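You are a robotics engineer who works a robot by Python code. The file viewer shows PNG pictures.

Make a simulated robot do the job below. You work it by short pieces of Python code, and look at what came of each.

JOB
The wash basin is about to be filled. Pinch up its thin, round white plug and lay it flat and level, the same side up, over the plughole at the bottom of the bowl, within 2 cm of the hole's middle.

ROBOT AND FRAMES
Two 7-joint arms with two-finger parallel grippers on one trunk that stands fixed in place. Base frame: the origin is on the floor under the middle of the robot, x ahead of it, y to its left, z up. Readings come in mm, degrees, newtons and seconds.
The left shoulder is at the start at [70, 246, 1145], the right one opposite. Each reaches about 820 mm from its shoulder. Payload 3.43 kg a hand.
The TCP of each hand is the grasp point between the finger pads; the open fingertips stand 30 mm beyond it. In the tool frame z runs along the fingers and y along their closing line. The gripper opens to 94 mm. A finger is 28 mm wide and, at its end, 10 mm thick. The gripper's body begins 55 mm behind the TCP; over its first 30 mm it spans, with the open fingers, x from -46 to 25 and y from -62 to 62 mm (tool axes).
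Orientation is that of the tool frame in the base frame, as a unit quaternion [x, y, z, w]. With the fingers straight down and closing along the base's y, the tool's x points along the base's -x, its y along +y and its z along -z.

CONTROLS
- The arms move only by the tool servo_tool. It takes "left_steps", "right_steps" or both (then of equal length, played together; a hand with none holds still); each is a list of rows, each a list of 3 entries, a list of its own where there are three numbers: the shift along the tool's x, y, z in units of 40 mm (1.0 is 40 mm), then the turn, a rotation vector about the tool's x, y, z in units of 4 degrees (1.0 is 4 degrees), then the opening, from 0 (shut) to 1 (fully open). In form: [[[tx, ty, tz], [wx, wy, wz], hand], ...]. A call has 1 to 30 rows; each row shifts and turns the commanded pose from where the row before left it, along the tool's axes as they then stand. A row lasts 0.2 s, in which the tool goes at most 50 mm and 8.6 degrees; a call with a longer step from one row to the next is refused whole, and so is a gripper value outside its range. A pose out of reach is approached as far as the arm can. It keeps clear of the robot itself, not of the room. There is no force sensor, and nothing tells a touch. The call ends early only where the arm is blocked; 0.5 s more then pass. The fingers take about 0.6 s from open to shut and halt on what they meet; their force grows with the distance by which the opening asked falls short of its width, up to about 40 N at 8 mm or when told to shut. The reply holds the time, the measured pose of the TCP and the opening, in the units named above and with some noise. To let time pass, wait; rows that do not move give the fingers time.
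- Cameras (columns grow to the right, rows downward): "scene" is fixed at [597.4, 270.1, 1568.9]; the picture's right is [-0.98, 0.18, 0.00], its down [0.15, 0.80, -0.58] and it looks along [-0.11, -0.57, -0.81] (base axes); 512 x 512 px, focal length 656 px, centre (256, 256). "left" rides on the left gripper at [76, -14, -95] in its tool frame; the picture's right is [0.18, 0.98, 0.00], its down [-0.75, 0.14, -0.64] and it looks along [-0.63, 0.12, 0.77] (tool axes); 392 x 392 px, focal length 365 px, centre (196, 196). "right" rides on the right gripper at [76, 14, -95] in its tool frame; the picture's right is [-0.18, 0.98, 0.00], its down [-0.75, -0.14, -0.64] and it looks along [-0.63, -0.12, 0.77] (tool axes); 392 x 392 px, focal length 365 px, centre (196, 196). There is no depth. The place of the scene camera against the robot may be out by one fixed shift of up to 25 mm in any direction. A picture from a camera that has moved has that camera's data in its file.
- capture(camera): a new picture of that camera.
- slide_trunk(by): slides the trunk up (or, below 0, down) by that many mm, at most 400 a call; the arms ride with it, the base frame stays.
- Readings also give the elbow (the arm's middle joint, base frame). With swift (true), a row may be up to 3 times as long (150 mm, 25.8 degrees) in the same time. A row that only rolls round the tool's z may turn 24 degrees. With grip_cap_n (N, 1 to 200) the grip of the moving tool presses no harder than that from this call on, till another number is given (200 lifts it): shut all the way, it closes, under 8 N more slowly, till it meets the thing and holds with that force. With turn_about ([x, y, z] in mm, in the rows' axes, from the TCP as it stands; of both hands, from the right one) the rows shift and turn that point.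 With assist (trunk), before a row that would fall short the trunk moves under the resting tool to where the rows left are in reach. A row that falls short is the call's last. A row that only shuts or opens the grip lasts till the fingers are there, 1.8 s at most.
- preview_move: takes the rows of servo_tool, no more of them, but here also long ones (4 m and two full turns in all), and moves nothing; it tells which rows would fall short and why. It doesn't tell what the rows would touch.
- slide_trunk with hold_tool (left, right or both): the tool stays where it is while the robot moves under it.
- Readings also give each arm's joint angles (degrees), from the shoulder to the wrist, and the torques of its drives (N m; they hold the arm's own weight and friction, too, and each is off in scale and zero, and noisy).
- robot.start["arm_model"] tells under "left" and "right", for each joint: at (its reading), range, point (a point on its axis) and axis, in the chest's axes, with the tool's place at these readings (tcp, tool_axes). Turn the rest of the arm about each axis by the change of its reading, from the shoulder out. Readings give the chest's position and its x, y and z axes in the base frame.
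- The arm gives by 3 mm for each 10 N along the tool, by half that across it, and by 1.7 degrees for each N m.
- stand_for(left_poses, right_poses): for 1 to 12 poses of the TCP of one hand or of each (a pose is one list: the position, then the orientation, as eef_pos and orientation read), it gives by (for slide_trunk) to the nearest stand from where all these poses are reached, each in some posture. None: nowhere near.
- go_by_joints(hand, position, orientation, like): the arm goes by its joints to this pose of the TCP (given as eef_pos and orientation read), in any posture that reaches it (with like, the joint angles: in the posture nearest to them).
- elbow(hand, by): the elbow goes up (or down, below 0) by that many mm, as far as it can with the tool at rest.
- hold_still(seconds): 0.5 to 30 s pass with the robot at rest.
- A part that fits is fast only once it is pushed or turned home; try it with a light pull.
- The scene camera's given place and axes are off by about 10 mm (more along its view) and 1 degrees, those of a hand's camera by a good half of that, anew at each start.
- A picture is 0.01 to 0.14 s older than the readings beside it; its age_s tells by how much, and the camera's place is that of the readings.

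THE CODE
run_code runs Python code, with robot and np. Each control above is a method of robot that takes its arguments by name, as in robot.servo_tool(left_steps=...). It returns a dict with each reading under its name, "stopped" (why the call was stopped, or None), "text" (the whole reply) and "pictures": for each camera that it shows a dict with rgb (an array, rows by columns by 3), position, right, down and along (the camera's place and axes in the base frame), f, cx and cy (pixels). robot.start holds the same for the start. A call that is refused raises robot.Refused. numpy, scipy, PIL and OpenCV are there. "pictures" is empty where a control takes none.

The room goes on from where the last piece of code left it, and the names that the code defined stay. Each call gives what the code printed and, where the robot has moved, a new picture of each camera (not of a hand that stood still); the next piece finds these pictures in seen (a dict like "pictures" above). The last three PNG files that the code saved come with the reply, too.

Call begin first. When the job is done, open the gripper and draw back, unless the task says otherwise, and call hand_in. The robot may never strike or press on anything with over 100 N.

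Request:
begin()

```text
The code runs in /workdir/runs/start0.
clock: 0.0
left_eef_pos: [564.8, 85.3, 1185.8]
left_orientation: [0.0, 1.0, 0.0, 0.0]
left_grip_width: 93.9
left_joint angles: [144.3, -1.4, 29.1, 60.5, 17.7, -105.3, 59.0]
left_joint torques: [16.11, 3.72, 1.78, -6.97, 0.27, -0.01, 0.09]
left_elbow: [259.7, 224.2, 1362.1]
right_eef_pos: [484.1, -368.1, 1097.5]
right_orientation: [0.0, 1.0, 0.0, -0.001]
right_grip_width: 94.3
right_joint angles: [164.3, 13.7, -9.4, 98.4, 147.3, 75.5, 151.0]
right_joint torques: [11.31, -4.58, 1.82, -6.73, 0.08, 0.02, -0.04]
right_elbow: [174.0, -319.1, 1404.0]
trunk travel left (down, up): [-725.0, 115.0]
chest position: [-0.1, 0.1, 1145.7]
chest axes: [[1.0, 0.0, -0.0002], [0.0, 1.0, 0.0001], [0.0002, -0.0001, 1.0]]
at 0 s; pictures: scene, right, left
```

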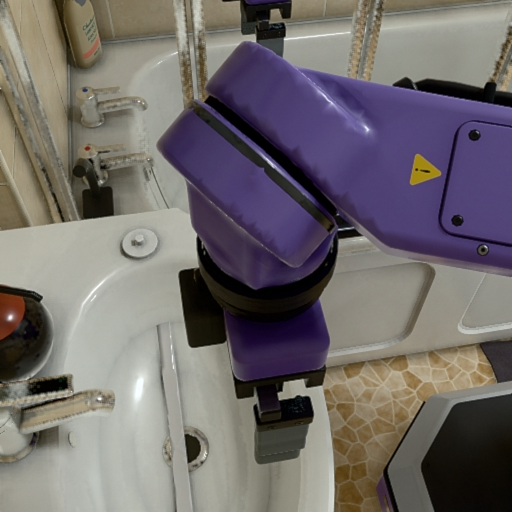

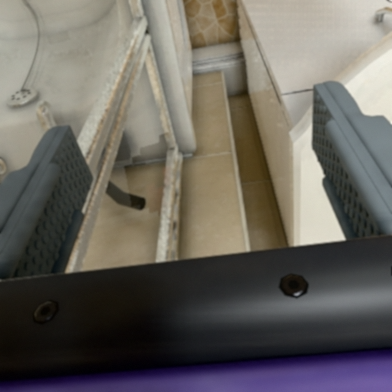

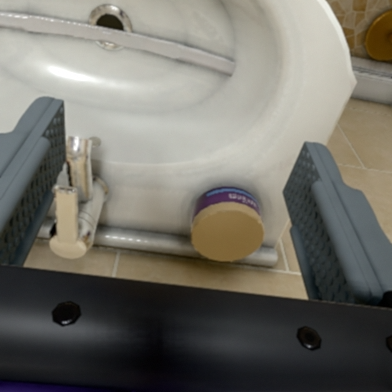

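```python
from PIL import Image
import json
for k,v in robot.start.items():
    if k not in('pictures',): print(k, v)
for c,p in robot.start['pictures'].items():
    print(c,{k:v for k,v in p.items() if k!='rgb'})
    Image.fromarray(p['rgb']).resize((1024,1024),Image.BICUBIC).save(f's_{c}.png')
```

```text
stopped None
text clock: 0.0
left_eef_pos: [564.8, 85.3, 1185.8]
left_orientation: [0.0, 1.0, 0.0, 0.0]
left_grip_width: 93.9
left_joint angles: [144.3, -1.4, 29.1, 60.5, 17.7, -105.3, 59.0]
left_joint torques: [16.11, 3.72, 1.78, -6.97, 0.27, -0.01, 0.09]
left_elbow: [259.7, 224.2, 1362.1]
right_eef_pos: [484.1, -368.1, 1097.5]
right_orientation: [0.0, 1.0, 0.0, -0.001]
right_grip_width: 94.3
right_joint angles: [164.3, 13.7, -9.4, 98.4, 147.3, 75.5, 151.0]
right_joint torques: [11.31, -4.58, 1.82, -6.73, 0.08, 0.02, -0.04]
right_elbow: [174.0, -319.1, 1404.0]
trunk travel left (down, up): [-725.0, 115.0]
chest position: [-0.1, 0.1, 1145.7]
chest axes: [[1.0, 0.0, -0.0002], [0.0, 1.0, 0.0001], [0.0002, -0.0001, 1.0]]
clock 0.0
left_eef_pos [564.8, 85.3, 1185.8]
left_orientation [0.0, 1.0, 0.0, 0.0]
left_grip_width 93.9
left_joint angles [144.3, -1.4, 29.1, 60.5, 17.7, -105.3, 59.0]
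left_joint torques [16.11, 3.72, 1.78, -6.97, 0.27, -0.01, 0.09]
left_elbow [259.7, 224.2, 1362.1]
right_eef_pos [484.1, -368.1, 1097.5]
right_orientation [0.0, 1.0, 0.0, -0.001]
right_grip_width 94.3
right_joint angles [164.3, 13.7, -9.4, 98.4, 147.3, 75.5, 151.0]
right_joint torques [11.31, -4.58, 1.82, -6.73, 0.08, 0.02, -0.04]
right_elbow [174.0, -319.1, 1404.0]
trunk travel left (down, up) [-725.0, 115.0]
chest position [-0.1, 0.1, 1145.7]
chest axes [[1.0, 0.0, -0.0002], [0.0, 1.0, 0.0001], [0.0002, -0.0001, 1.0]]
arm_model {'left': {'at': [144.29, -1.37, 29.05, 60.46, 17.75, -105.27, 59.01], 'range': [[-66.0, 170.0], [-23.0, 147.0], [-147.0, 147.0], [2.0, 144.0], [-164.0, 164.0], [-164.0, 164.0], [-172.0, 172.0]], 'point': [[69.8, 177.2, 0.1], [69.8, 246.4, 0.1], [120.5, 244.3, 70.6], [259.6, 225.1, 219.7], [360.6, 185.1, 242.7], [565.2, 86.3, 230.9], [565.2, 86.3, 175.9]], 'axis': [[0.0, -1.0, 0.0001], [-0.812, 0.0001, 0.5836], [-0.5834, 0.0238, -0.8118], [0.4066, 0.8739, -0.2665], [-0.8993, 0.4342, 0.0518], [-0.7426, -0.4458, 0.4998], [-0.0008, 0.0004, 1.0]], 'slides': [False, False, False, False, False, False, False], 'tcp': [565.3, 86.3, 40.9], 'tool_axes': [[-1.0, -0.0002, -0.0008], [-0.0002, 1.0, -0.0004], [0.0008, -0.0004, -1.0]]}, 'right': {'at': [164.29, 13.69, -9.41, 98.44, 147.25, 75.45, 151.01], 'range': [[-66.0, 170.0], [-23.0, 147.0], [-147.0, 147.0], [2.0, 144.0], [-164.0, 164.0], [-164.0, 164.0], [-172.0, 172.0]], 'point': [[69.8, -177.0, 0.1], [69.8, -246.2, 0.1], [92.7, -266.7, 81.3], [173.8, -319.4, 261.9], [280.9, -340.1, 241.1], [483.5, -368.0, 141.4], [483.5, -368.0, 86.4]], 'axis': [[0.0, -1.0, 0.0001], [0.9627, 0.0, -0.2707], [0.263, -0.2366, 0.9353], [0.2206, 0.9585, 0.1805], [0.8904, -0.1225, -0.4383], [0.4196, 0.7574, -0.5002], [0.0002,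 -0.0002, -1.0]], 'slides': [False, False, False, False, False, False, False], 'tcp': [483.5, -368.0, -48.6], 'tool_axes': [[-1.0, -0.0002, -0.0002], [-0.0002, 1.0, -0.0002], [0.0002, -0.0002, -1.0]]}}
scene {'position': array([ 597.4,  270.1, 1568.9]), 'right': array([-0.9831,  0.1831,  0.    ]), 'down': array([ 0.149 ,  0.8001, -0.581 ]), 'along': array([-0.1064, -0.5712, -0.8139]), 'f': 655.9, 'cx': 256.0, 'cy': 256.0, 'age_s': 0.052}
right {'position': array([ 408. , -356.4, 1191.4]), 'right': array([ 1.831e-01,  9.830e-01, -7.000e-04]), 'down': array([ 0.7535, -0.1399,  0.6424]), 'along': array([ 0.6315, -0.1182, -0.7664]), 'f': 365.3, 'cx': 196.0, 'cy': 196.0, 'age_s': 0.013}
left {'position': array([ 489.8,   71.8, 1280.7]), 'right': array([-1.826e-01,  9.832e-01, -9.000e-04]), 'down': array([0.7541, 0.1406, 0.6416]), 'along': array([ 0.631 ,  0.1165, -0.767 ]), 'f': 365.3, 'cx': 196.0, 'cy': 196.0, 'age_s': 0.033}
at 0 s; pictures: s_scene.png, s_right.png, s_left.png
```

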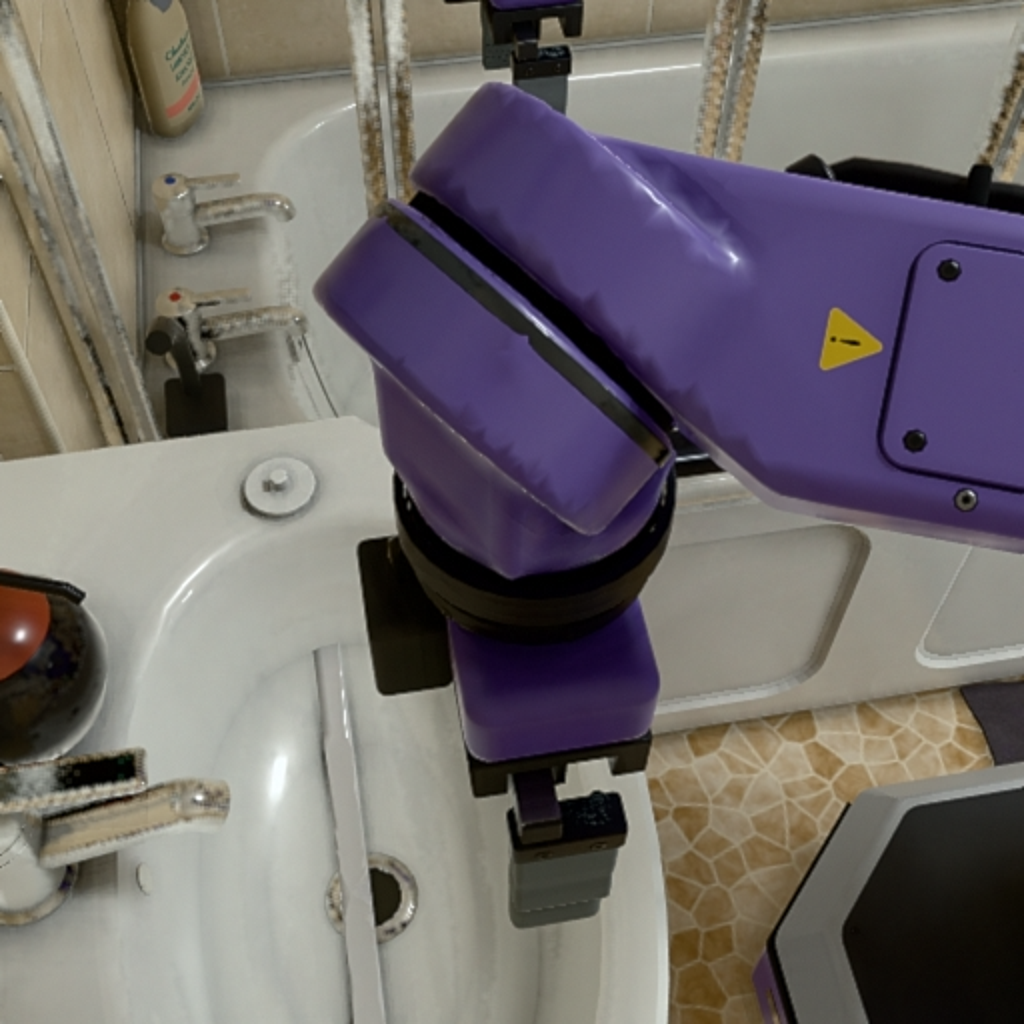

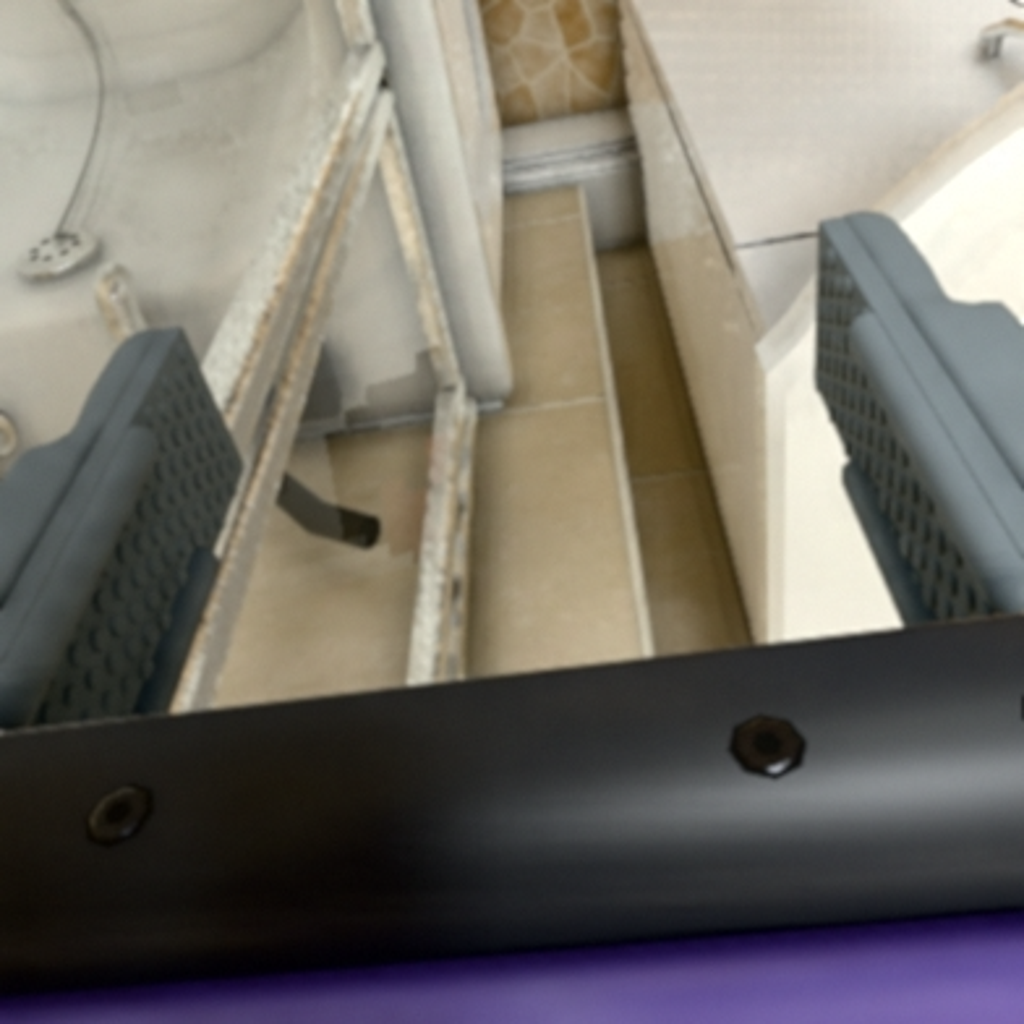

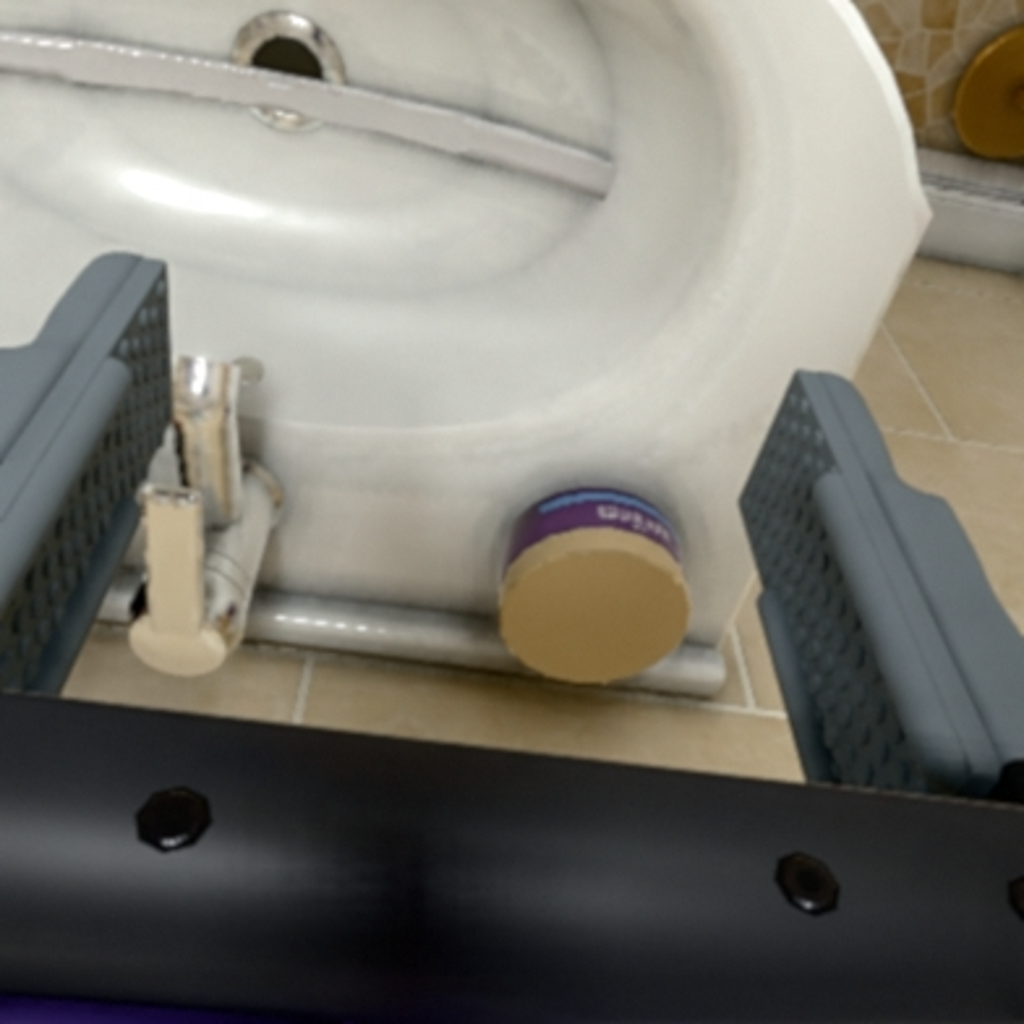

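```python
from scipy.spatial.transform import Rotation as R
def ray(p,u,v):
    d=np.array(p['along'])+np.array(p['right'])*(u-p['cx'])/p['f']+np.array(p['down'])*(v-p['cy'])/p['f']
    return np.array(p['position'],float), d/np.linalg.norm(d)
def tri(rs):
    A=np.zeros((3,3));b=np.zeros(3)
    for o,d in rs:
        M=np.eye(3)-np.outer(d,d);A+=M;b+=M@o
    x=np.linalg.solve(A,b)
    return x,[float(np.linalg.norm(np.cross(x-o,d))) for o,d in rs]
def atz(p,u,v,z):
    o,d=ray(p,u,v);return o+d*(z-o[2])/d[2]
def proj(p,x):
    w=np.array(x)-p['position'];z=w@p['along']
    return np.array([p['cx']+p['f']*(w@p['right'])/z,p['cy']+p['f']*(w@p['down'])/z])
def crop(p,u,v,r,name,S=900):
    Image.fromarray(p['rgb']).crop((u-r,v-r,u+r,v+r)).resize((S,S),Image.BICUBIC).save(name)
P0=robot.start['pictures']
print('hole',tri([ray(P0['scene'],186,448.5),ray(P0['left'],110.5,27)]))
print('spout',tri([ray(P0['scene'],108,398),ray(P0['left'],79,143)]))
print('overflow',tri([ray(P0['scene'],72,439),ray(P0['left'],94,142)]))
for z in (800,850,900): print(z,atz(P0['scene'],139.5,244,z))
crop(P0['scene'],140,244,40,'a.png');crop(P0['scene'],186,440,70,'b.png')
```

```text
hole (array([631.07243437,  -4.9093753 , 813.51239023]), [2.163511532351882, 2.163511532351745])
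spout (array([689.32368187,  -3.2759534 , 984.71278688]), [0.262556653528777, 0.2625566535288518])
overflow (array([743.52019426,  -6.67043341, 896.07015346]), [1.483113028941904, 1.4831130289418708])
800 [ 660.08854212 -321.80176707  800.        ]
850 [ 656.01203398 -283.31160144  850.        ]
900 [ 651.93552585 -244.82143581  900.        ]
at 0 s; pictures: a.png, b.png
```

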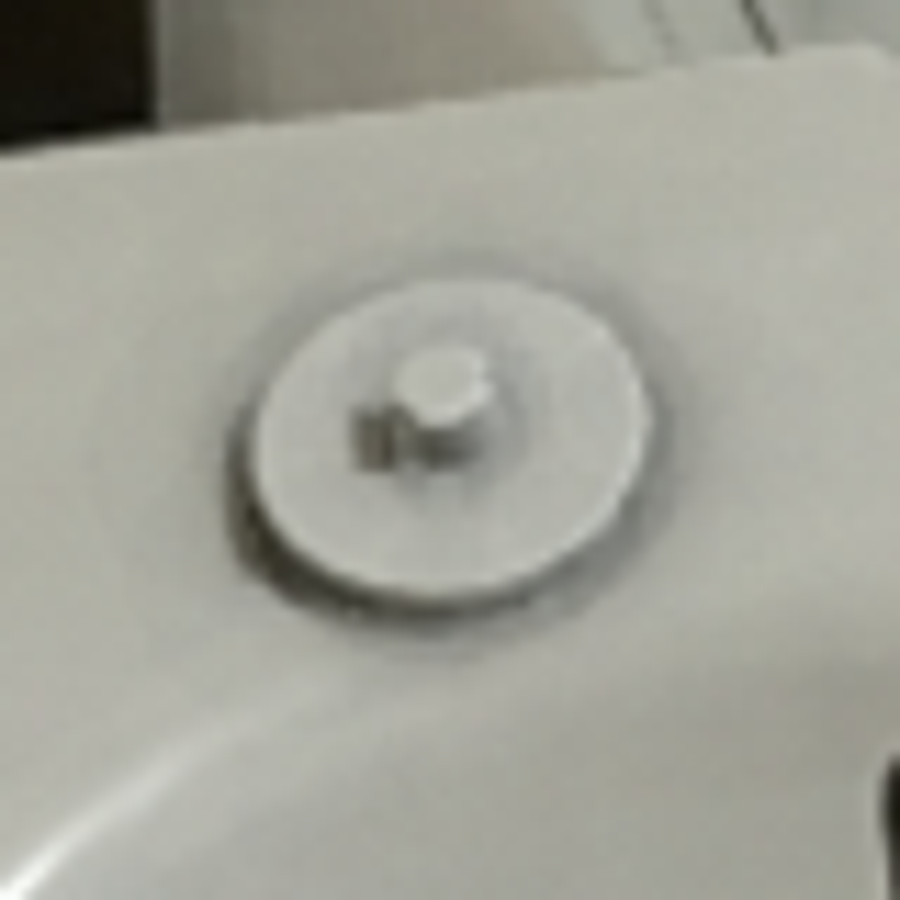

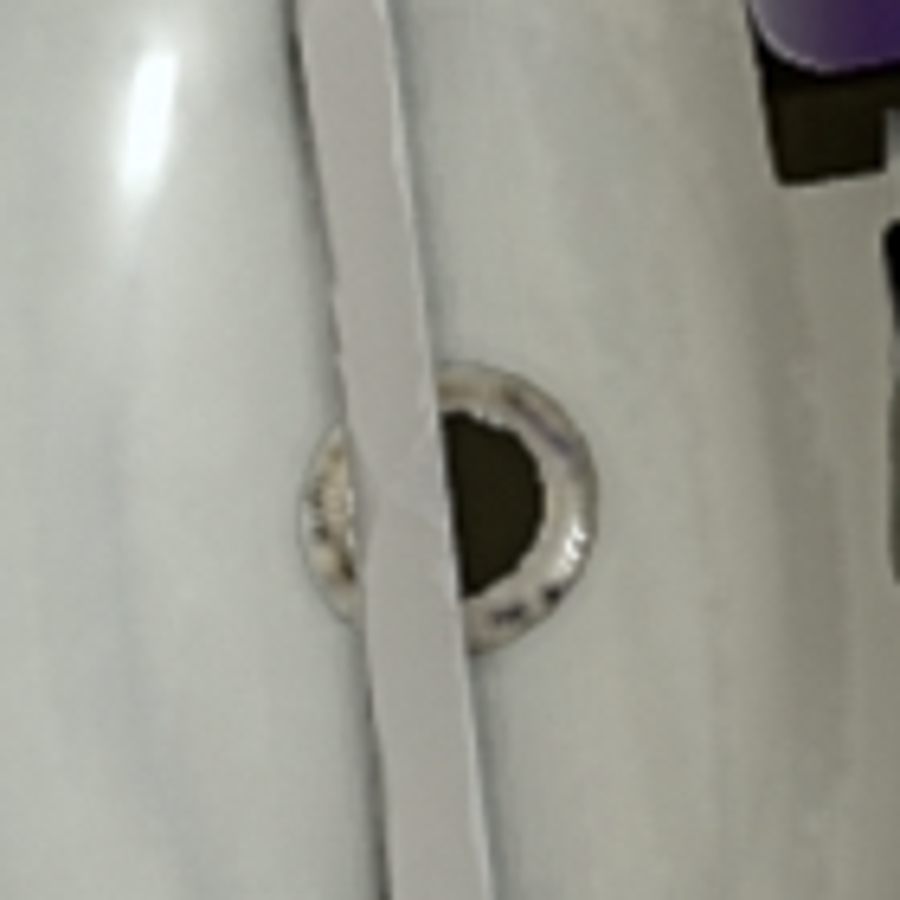

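```python
last=dict(robot.start)
def pose(h): return np.array(last[h+'_eef_pos'],float), R.from_quat(last[h+'_orientation'])
grip={'left':1.0,'right':1.0}
def mkrows(h,p1,R1=None,step=25,astep=5,g=None,start=None):
    p0,R0=start if start is not None else pose(h)
    p1=np.array(p1,float)
    if R1 is None:R1=R0
    rv=(R0.inv()*R1).as_rotvec()
    n=int(max(1,np.ceil(np.linalg.norm(p1-p0)/step),np.ceil(np.degrees(np.linalg.norm(rv))/astep)))
    rows=[];Rc=R0
    for i in range(n):
        t=Rc.inv().apply((p1-p0)/n)/40
        rows.append([t.tolist(),(np.degrees(rv/n)/4).tolist(),grip[h] if g is None else g])
        Rc=Rc*R.from_rotvec(rv/n)
    return rows
def upd(r):
    for k,v in r.items():
        if k!='pictures': last[k]=v
    return r
def show(h):
    print(h,last[h+'_eef_pos'],last[h+'_orientation'],'grip',last[h+'_grip_width'],'elbow',last[h+'_elbow'],'q',last[h+'_joint angles'],'tau',last[h+'_joint torques'],'stopped',last['stopped'])
def move(h,p1,R1=None,step=25,astep=5,g=None,**kw):
    rows=mkrows(h,p1,R1,step,astep,g)
    if g is not None: grip[h]=g
    for i in range(0,len(rows),30):
        r=upd(robot.servo_tool(**{h+'_steps':rows[i:i+30]},**kw))
        if r['stopped']: print(r['text']);break
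    show(h);return r
def prev(h,p1,R1=None,step=40,astep=8):
    print(robot.preview_move(**{h+'_steps':mkrows(h,p1,R1,step,astep)})['text'])
V={}
def cap(c,name,save=True):
    r=robot.capture(camera=c);p=r['pictures'][c];p=dict(p)
    upd(r)
    if c!='scene': p['tp'],p['tR']=pose(c)
    V[name]=p
    if save: Image.fromarray(p['rgb']).resize((980,980) if c!='scene' else (1024,1024),Image.BICUBIC).save(name+'.png')
    return p
DOWN=R.from_quat([0,1,0,0])
move('left',[440,20,1185],DOWN)
cap('left','L1')
move('left',[440,200,1185],DOWN)
cap('left','L2');cap('scene','S1')
```

```text
left [440.5, 22.1, 1185.3] [0.0, 1.0, 0.0, 0.001] grip 93.9 elbow [174.3, 222.3, 1415.2] q [163.4, -0.9, 37.3, 88.1, 18.4, -93.4, 66.3] tau [10.37, 6.59, 0.96, -7.25, 0.42, -0.04, 0.12] stopped None
left [439.1, 197.9, 1184.4] [0.0, 1.0, 0.0, 0.0] grip 93.9 elbow [180.6, 412.6, 1358.1] q [158.0, 38.7, 45.1, 102.7, -7.8, -108.1, 77.2] tau [11.33, -2.2, 5.46, -5.34, 0.27, -0.06, 0.06] stopped None
at 4 s; pictures: scene, left, L1.png, L2.png, S1.png
```

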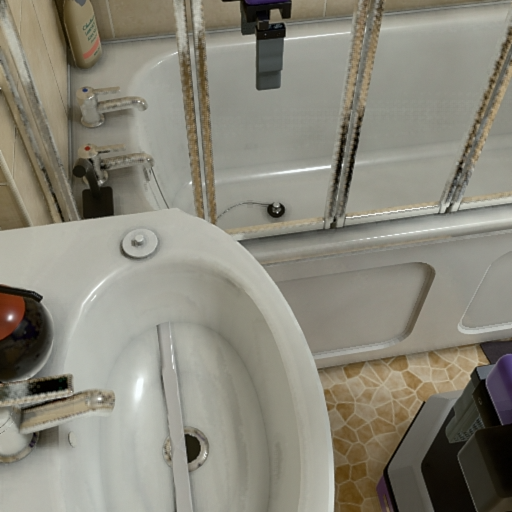

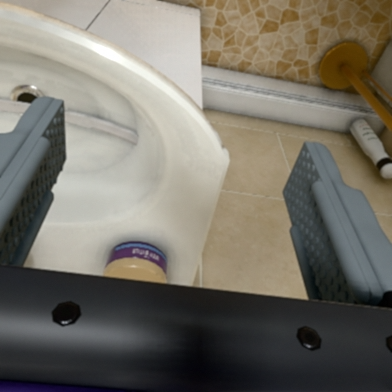

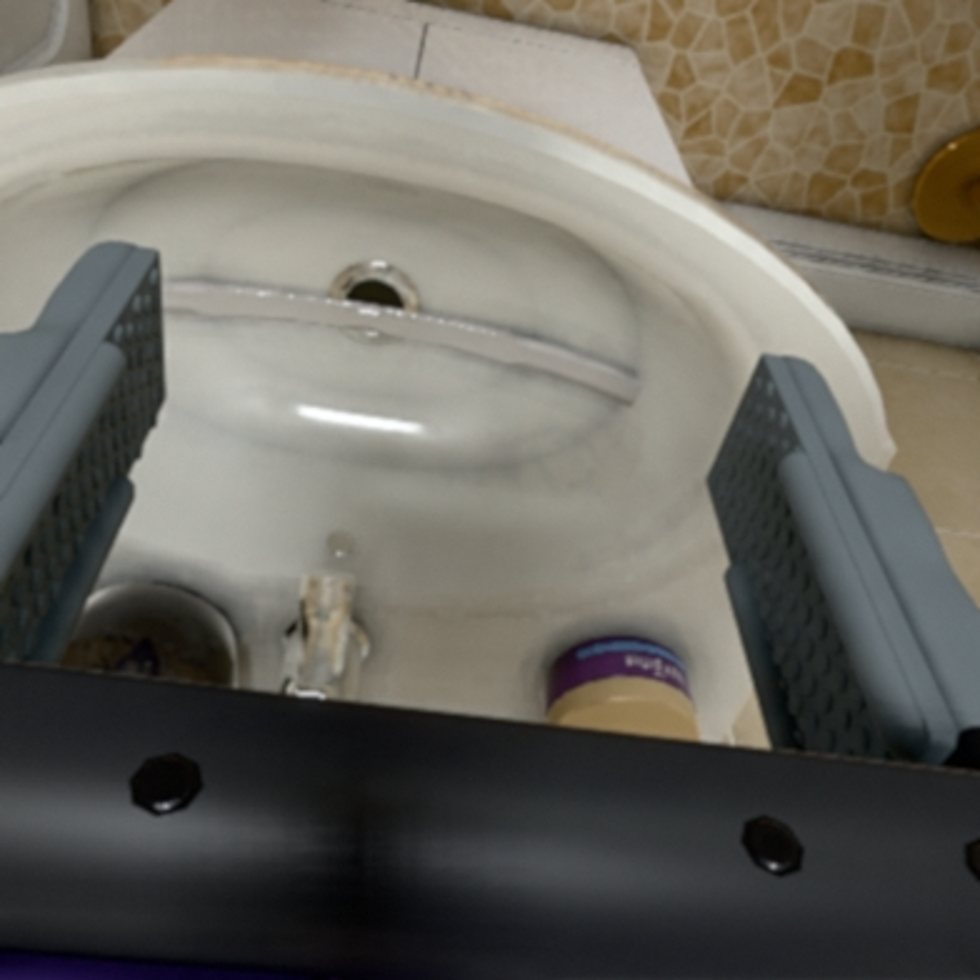

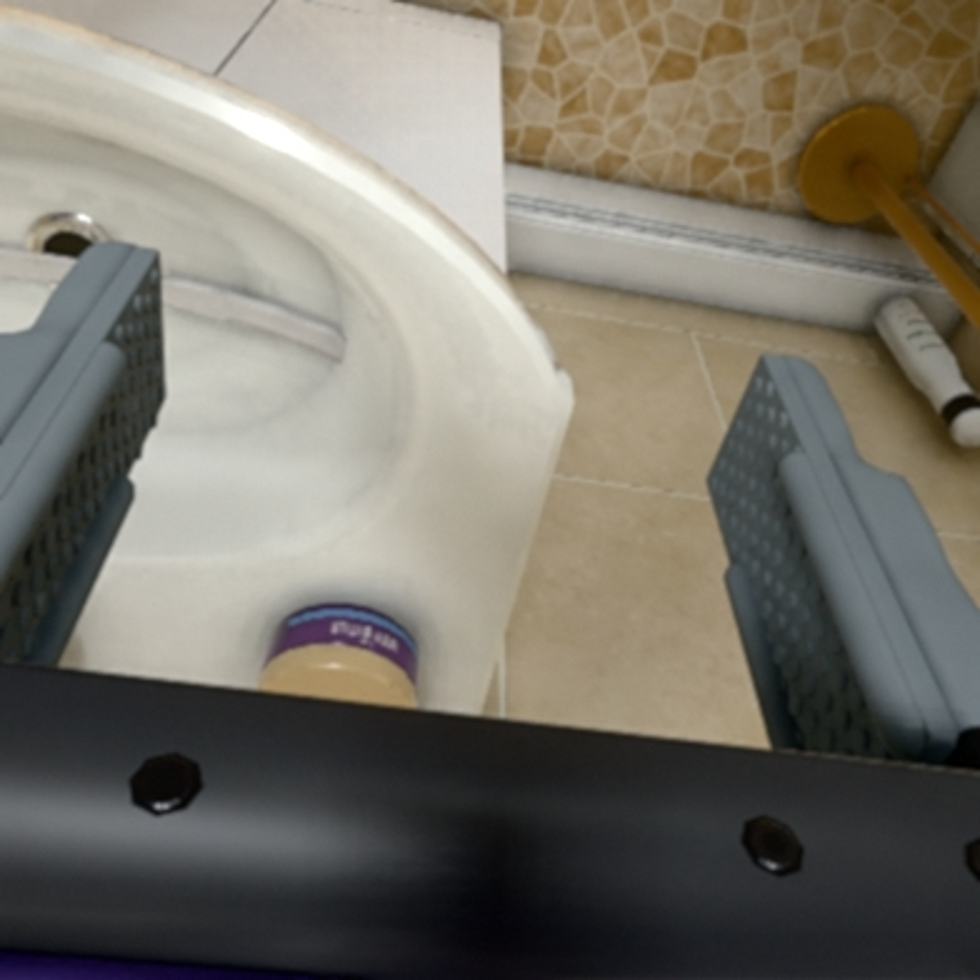

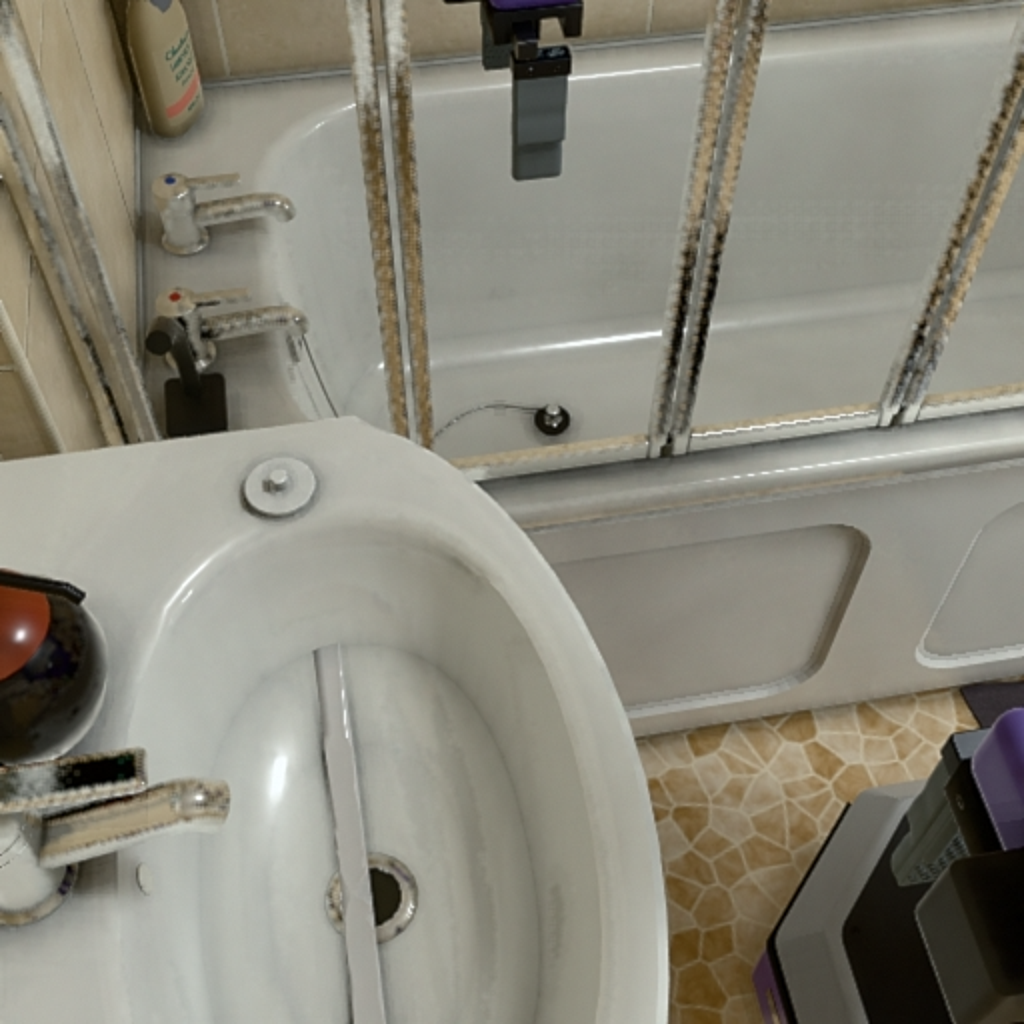

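```python
move('right',[500,-250,1100],DOWN); robot.hold_still(seconds=0.5)
cap('right','R1')
move('right',[590,-200,1080],DOWN); robot.hold_still(seconds=0.5)
cap('right','R2');cap('scene','S2')
```

```text
right [499.1, -249.9, 1098.8] [0.0, 1.0, -0.001, -0.001] grip 94.3 elbow [185.6, -266.7, 1408.1] q [162.1, 4.5, 2.8, 98.6, 153.1, 75.3, 162.7] tau [11.79, -1.01, 1.43, -6.91, 0.13, -0.08, -0.03] stopped None
right [590.8, -198.7, 1080.8] [0.0, 1.0, 0.0, -0.002] grip 94.3 elbow [266.6, -236.6, 1356.9] q [142.9, -0.9, 6.8, 73.1, 152.5, 83.1, 163.3] tau [15.41, -0.35, 0.88, -7.34, 0.16, -0.07, 0.03] stopped None
at 8 s; pictures: scene, right, R1.png, R2.png, S2.png
```

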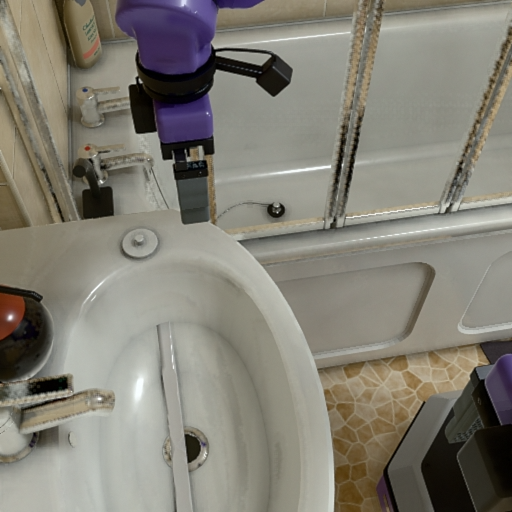

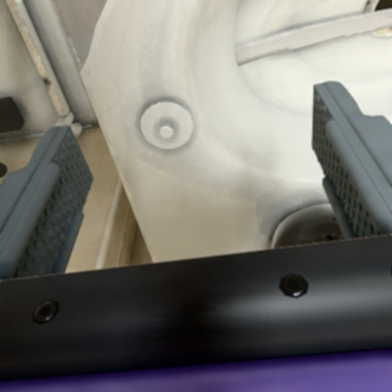

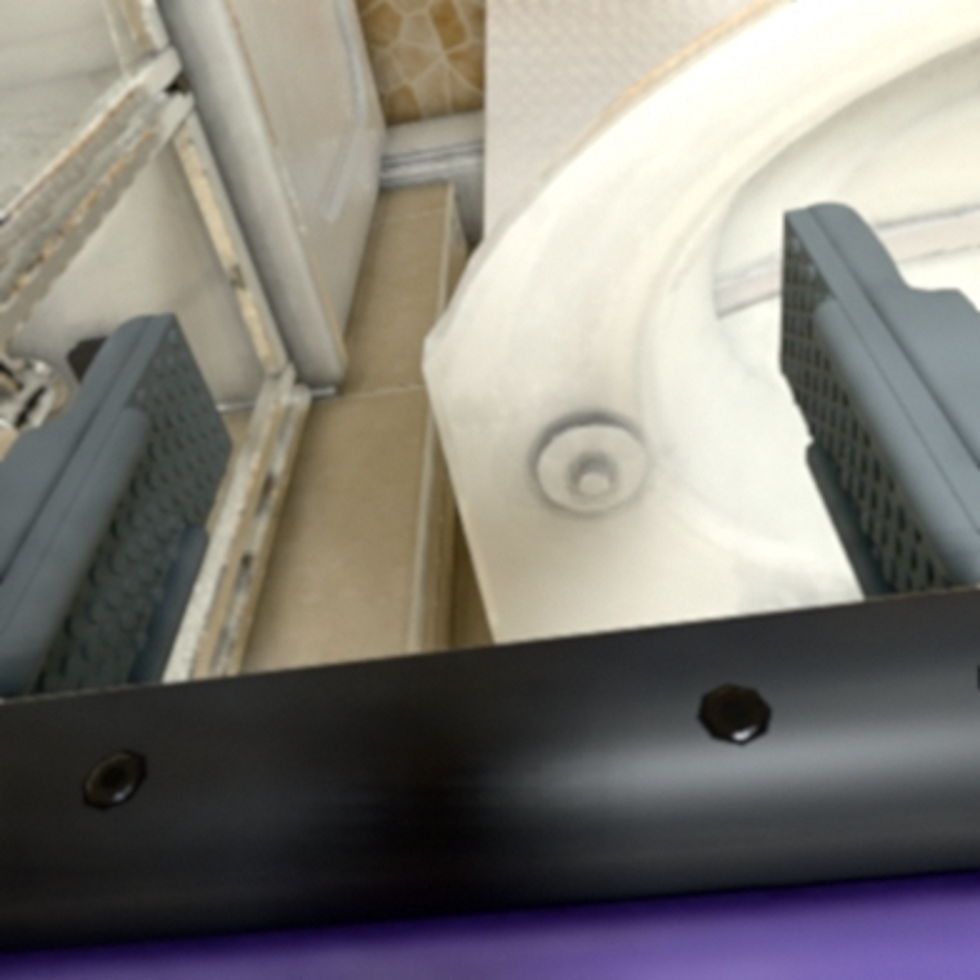

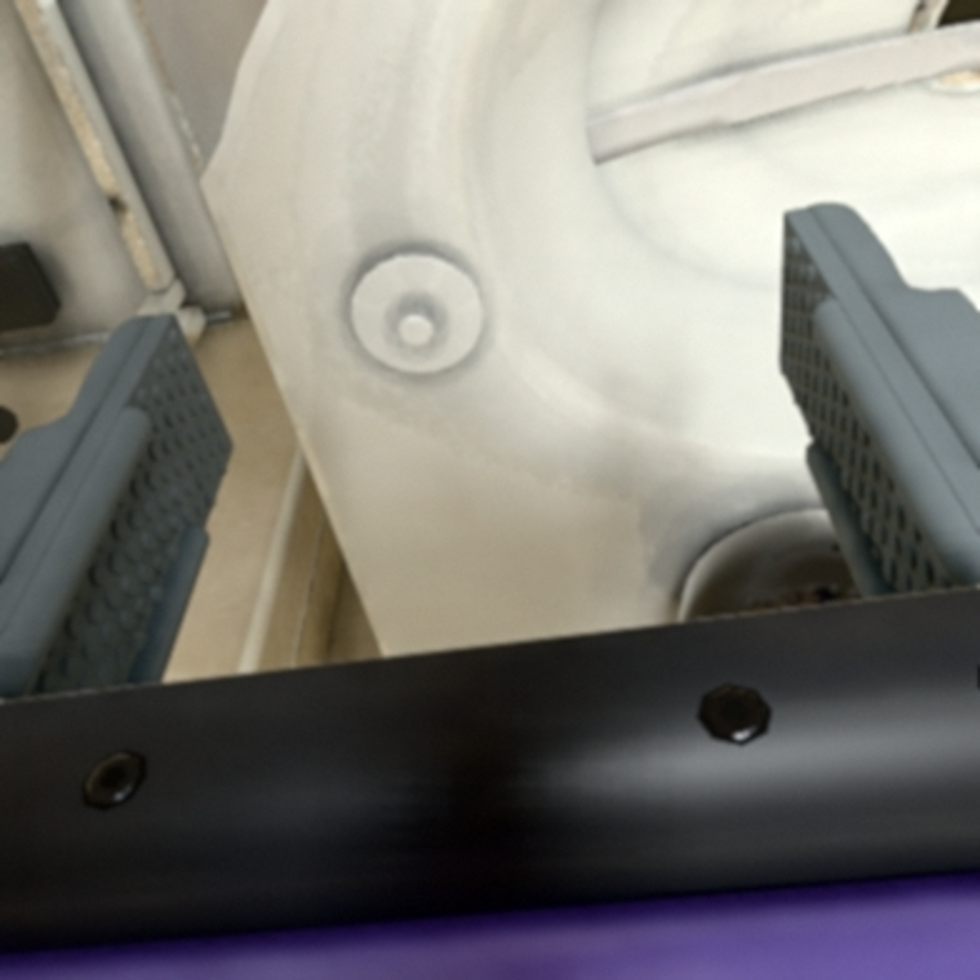

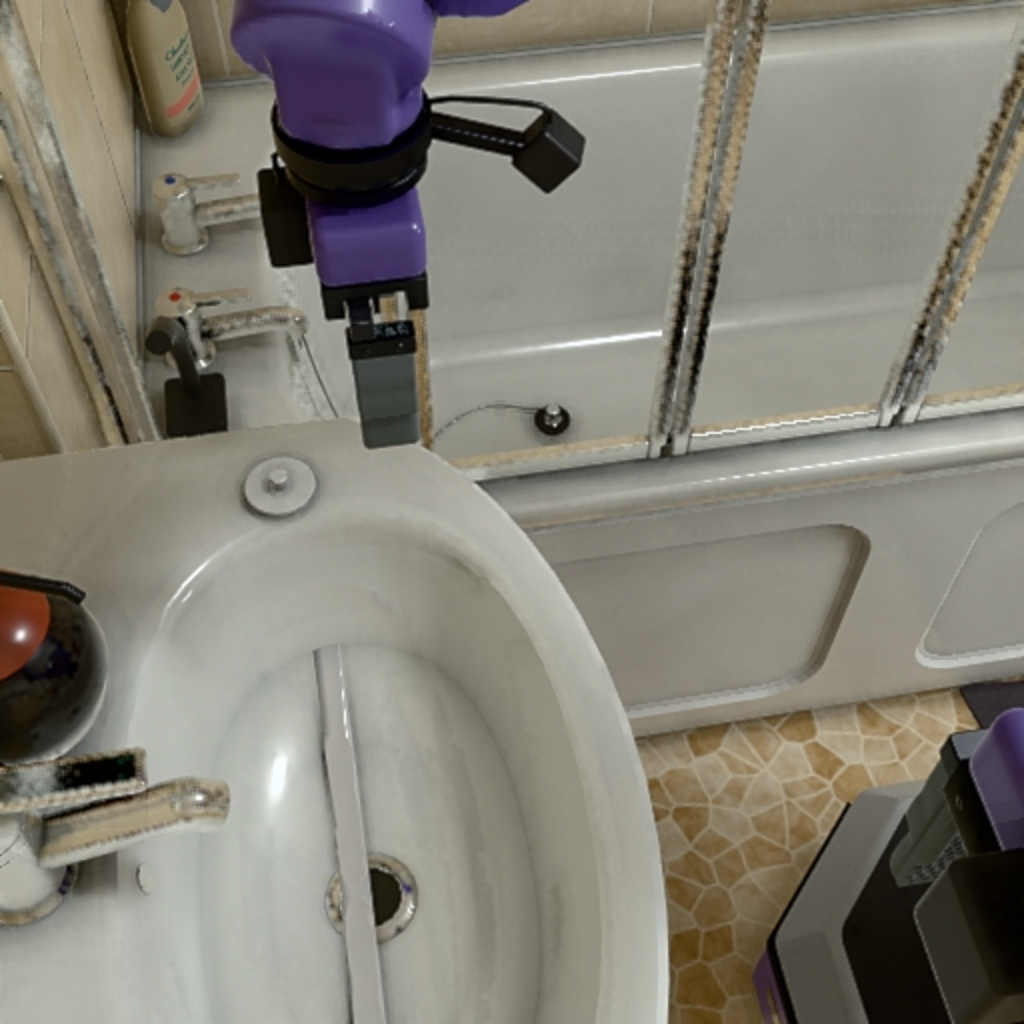

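```python
def rr(name,u,v,s=None):
    s=s or (2 if name[0]=='S' else 2.5)
    return ray(V[name],u/s,v/s)
V['L0']=P0['left']
print('knob',tri([rr('R1',592,483),rr('R2',415,329)]))
print('knob+scene',tri([rr('R1',592,483),rr('R2',415,329),rr('S2',278,476)]))
print('disc',tri([rr('R1',591,467),rr('R2',417,313)]))
print('corner',tri([rr('R1',423,367),rr('R2',200,182)]))
print('strip end',tri([rr('R1',719,316),rr('R2',596,164)]))
print('hole L',tri([ray(P0['left'],110.5,27),rr('L1',374,301),rr('L2',67,251)]))
print('strip L end',tri([rr('L0',605,199,1024/392),rr('L1',633,404),rr('L2',341,361)]))
print('spout',tri([rr('L0',206,358,1024/392),rr('L1',326,576)]))
print('overflow',tri([rr('L0',245,372,1024/392),rr('L1',339,546)]))
crop(V['R1'],236,186,35,'a.png');crop(V['R2'],167,126,35,'b.png')
```

```text
knob (array([ 659.55325824, -239.91026936,  910.50204461]), [0.33490475412180026, 0.3349047541217937])
knob+scene (array([ 651.39636666, -238.51847101,  921.27367461]), [1.6015924423257641, 2.120397276440243, 1.4221194041907672])
disc (array([ 658.5436573 , -239.50936784,  901.61160727]), [0.2511129821057906, 0.25111298210571537])
corner (array([ 606.63566681, -298.52355651,  889.78029035]), [0.13712941768652925, 0.1371294176865665])
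strip end (array([ 656.47721127, -169.95118339,  804.28166085]), [0.36463133327192204, 0.3646313332719266])
hole L (array([639.00302418, -12.87353949, 786.5219783 ]), [2.3910379972446947, 0.7208830138420519, 2.9476024206666924])
strip L end (array([661.24303009, 150.09268721, 820.05574484]), [0.8985205262067673, 0.732923369061879, 1.378866450454638])
spout (array([703.77706779, -12.67082376, 954.45770858]), [1.5827593214940288, 1.582759321494056])
overflow (array([757.80112663, -12.51625371, 877.38482818]), [0.3936809795487778, 0.393680979548819])
at 8 s; pictures: a.png, b.png
```

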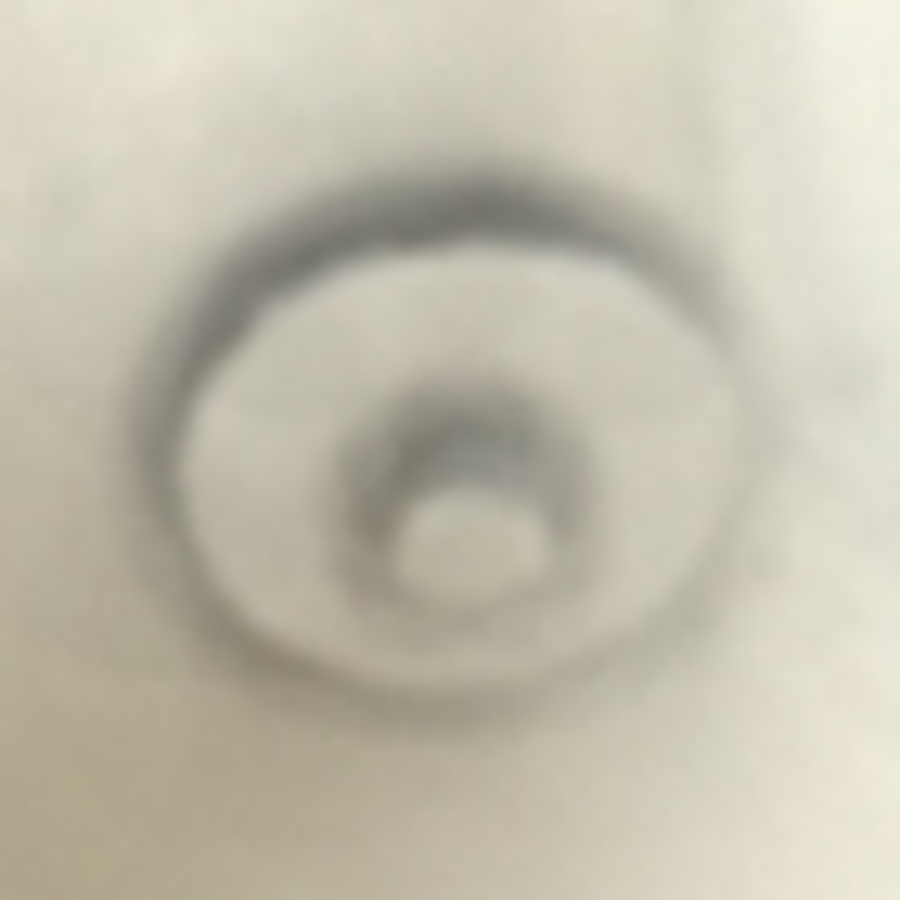

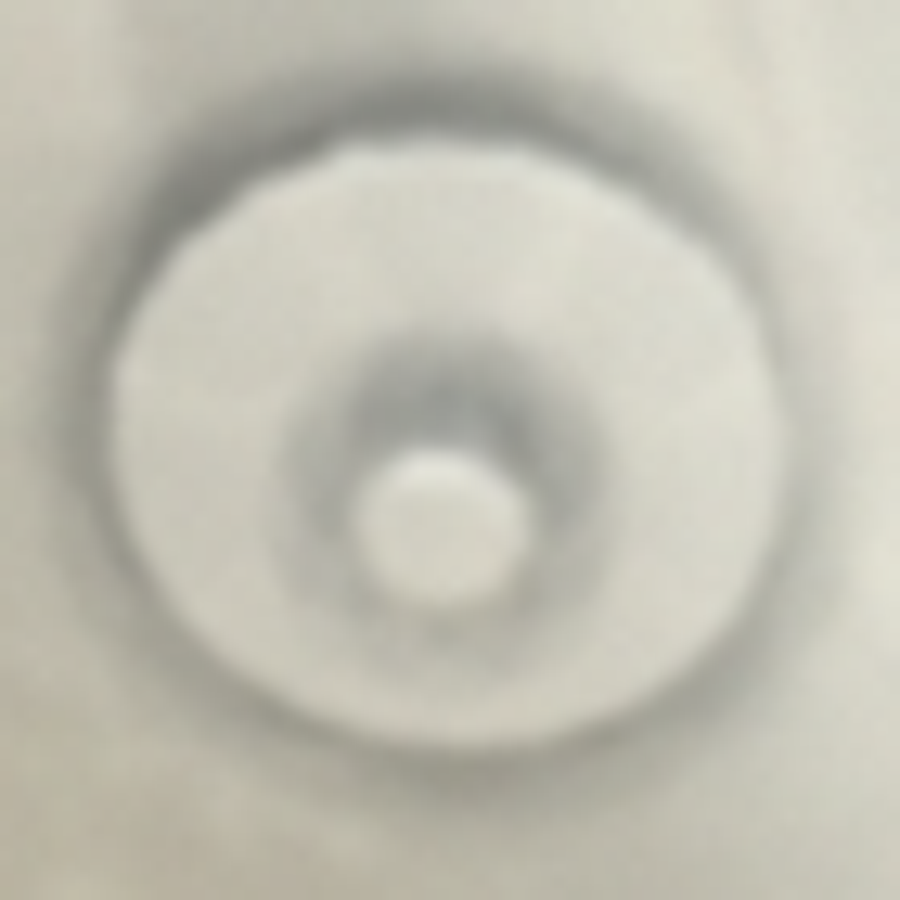

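```python
move('right',[580,-80,1020],DOWN); robot.hold_still(seconds=0.5)
cap('right','R3')
move('right',[530,-10,980],DOWN); robot.hold_still(seconds=0.5)
cap('right','R4')
move('right',[600,-10,930],DOWN); robot.hold_still(seconds=0.5)
cap('right','R5')
```

```text
right [582.0, -91.4, 1025.8] [-0.002, 1.0, 0.0, 0.002] grip 94.3 elbow [280.4, -173.4, 1336.3] q [138.4, -13.9, 9.6, 72.7, 163.1, 75.3, 173.2] tau [16.62, 3.14, 0.15, -6.72, -0.02, -0.09, 0.0] stopped None
right [580.3, -87.1, 1024.1] [-0.004, 1.0, 0.001, -0.003] grip 94.3 elbow [277.5, -170.0, 1336.3] q [138.1, -14.1, 9.8, 72.3, 162.9, 76.0, 173.1] tau [15.53, 2.36, -0.19, -7.23, 0.03, 0.07, -0.03] stopped None
right [584.5, -81.7, 1017.1] [-0.009, 1.0, 0.0, -0.003] grip 94.3 elbow [282.8, -170.5, 1325.7] q [136.4, -14.7, 10.0, 70.7, 162.8, 75.8, 173.3] tau [15.89, 2.79, 0.1, -7.17, 0.13, -0.06, 0.02] stopped None
at 13 s; pictures: scene, right, R3.png, R4.png, R5.png
```

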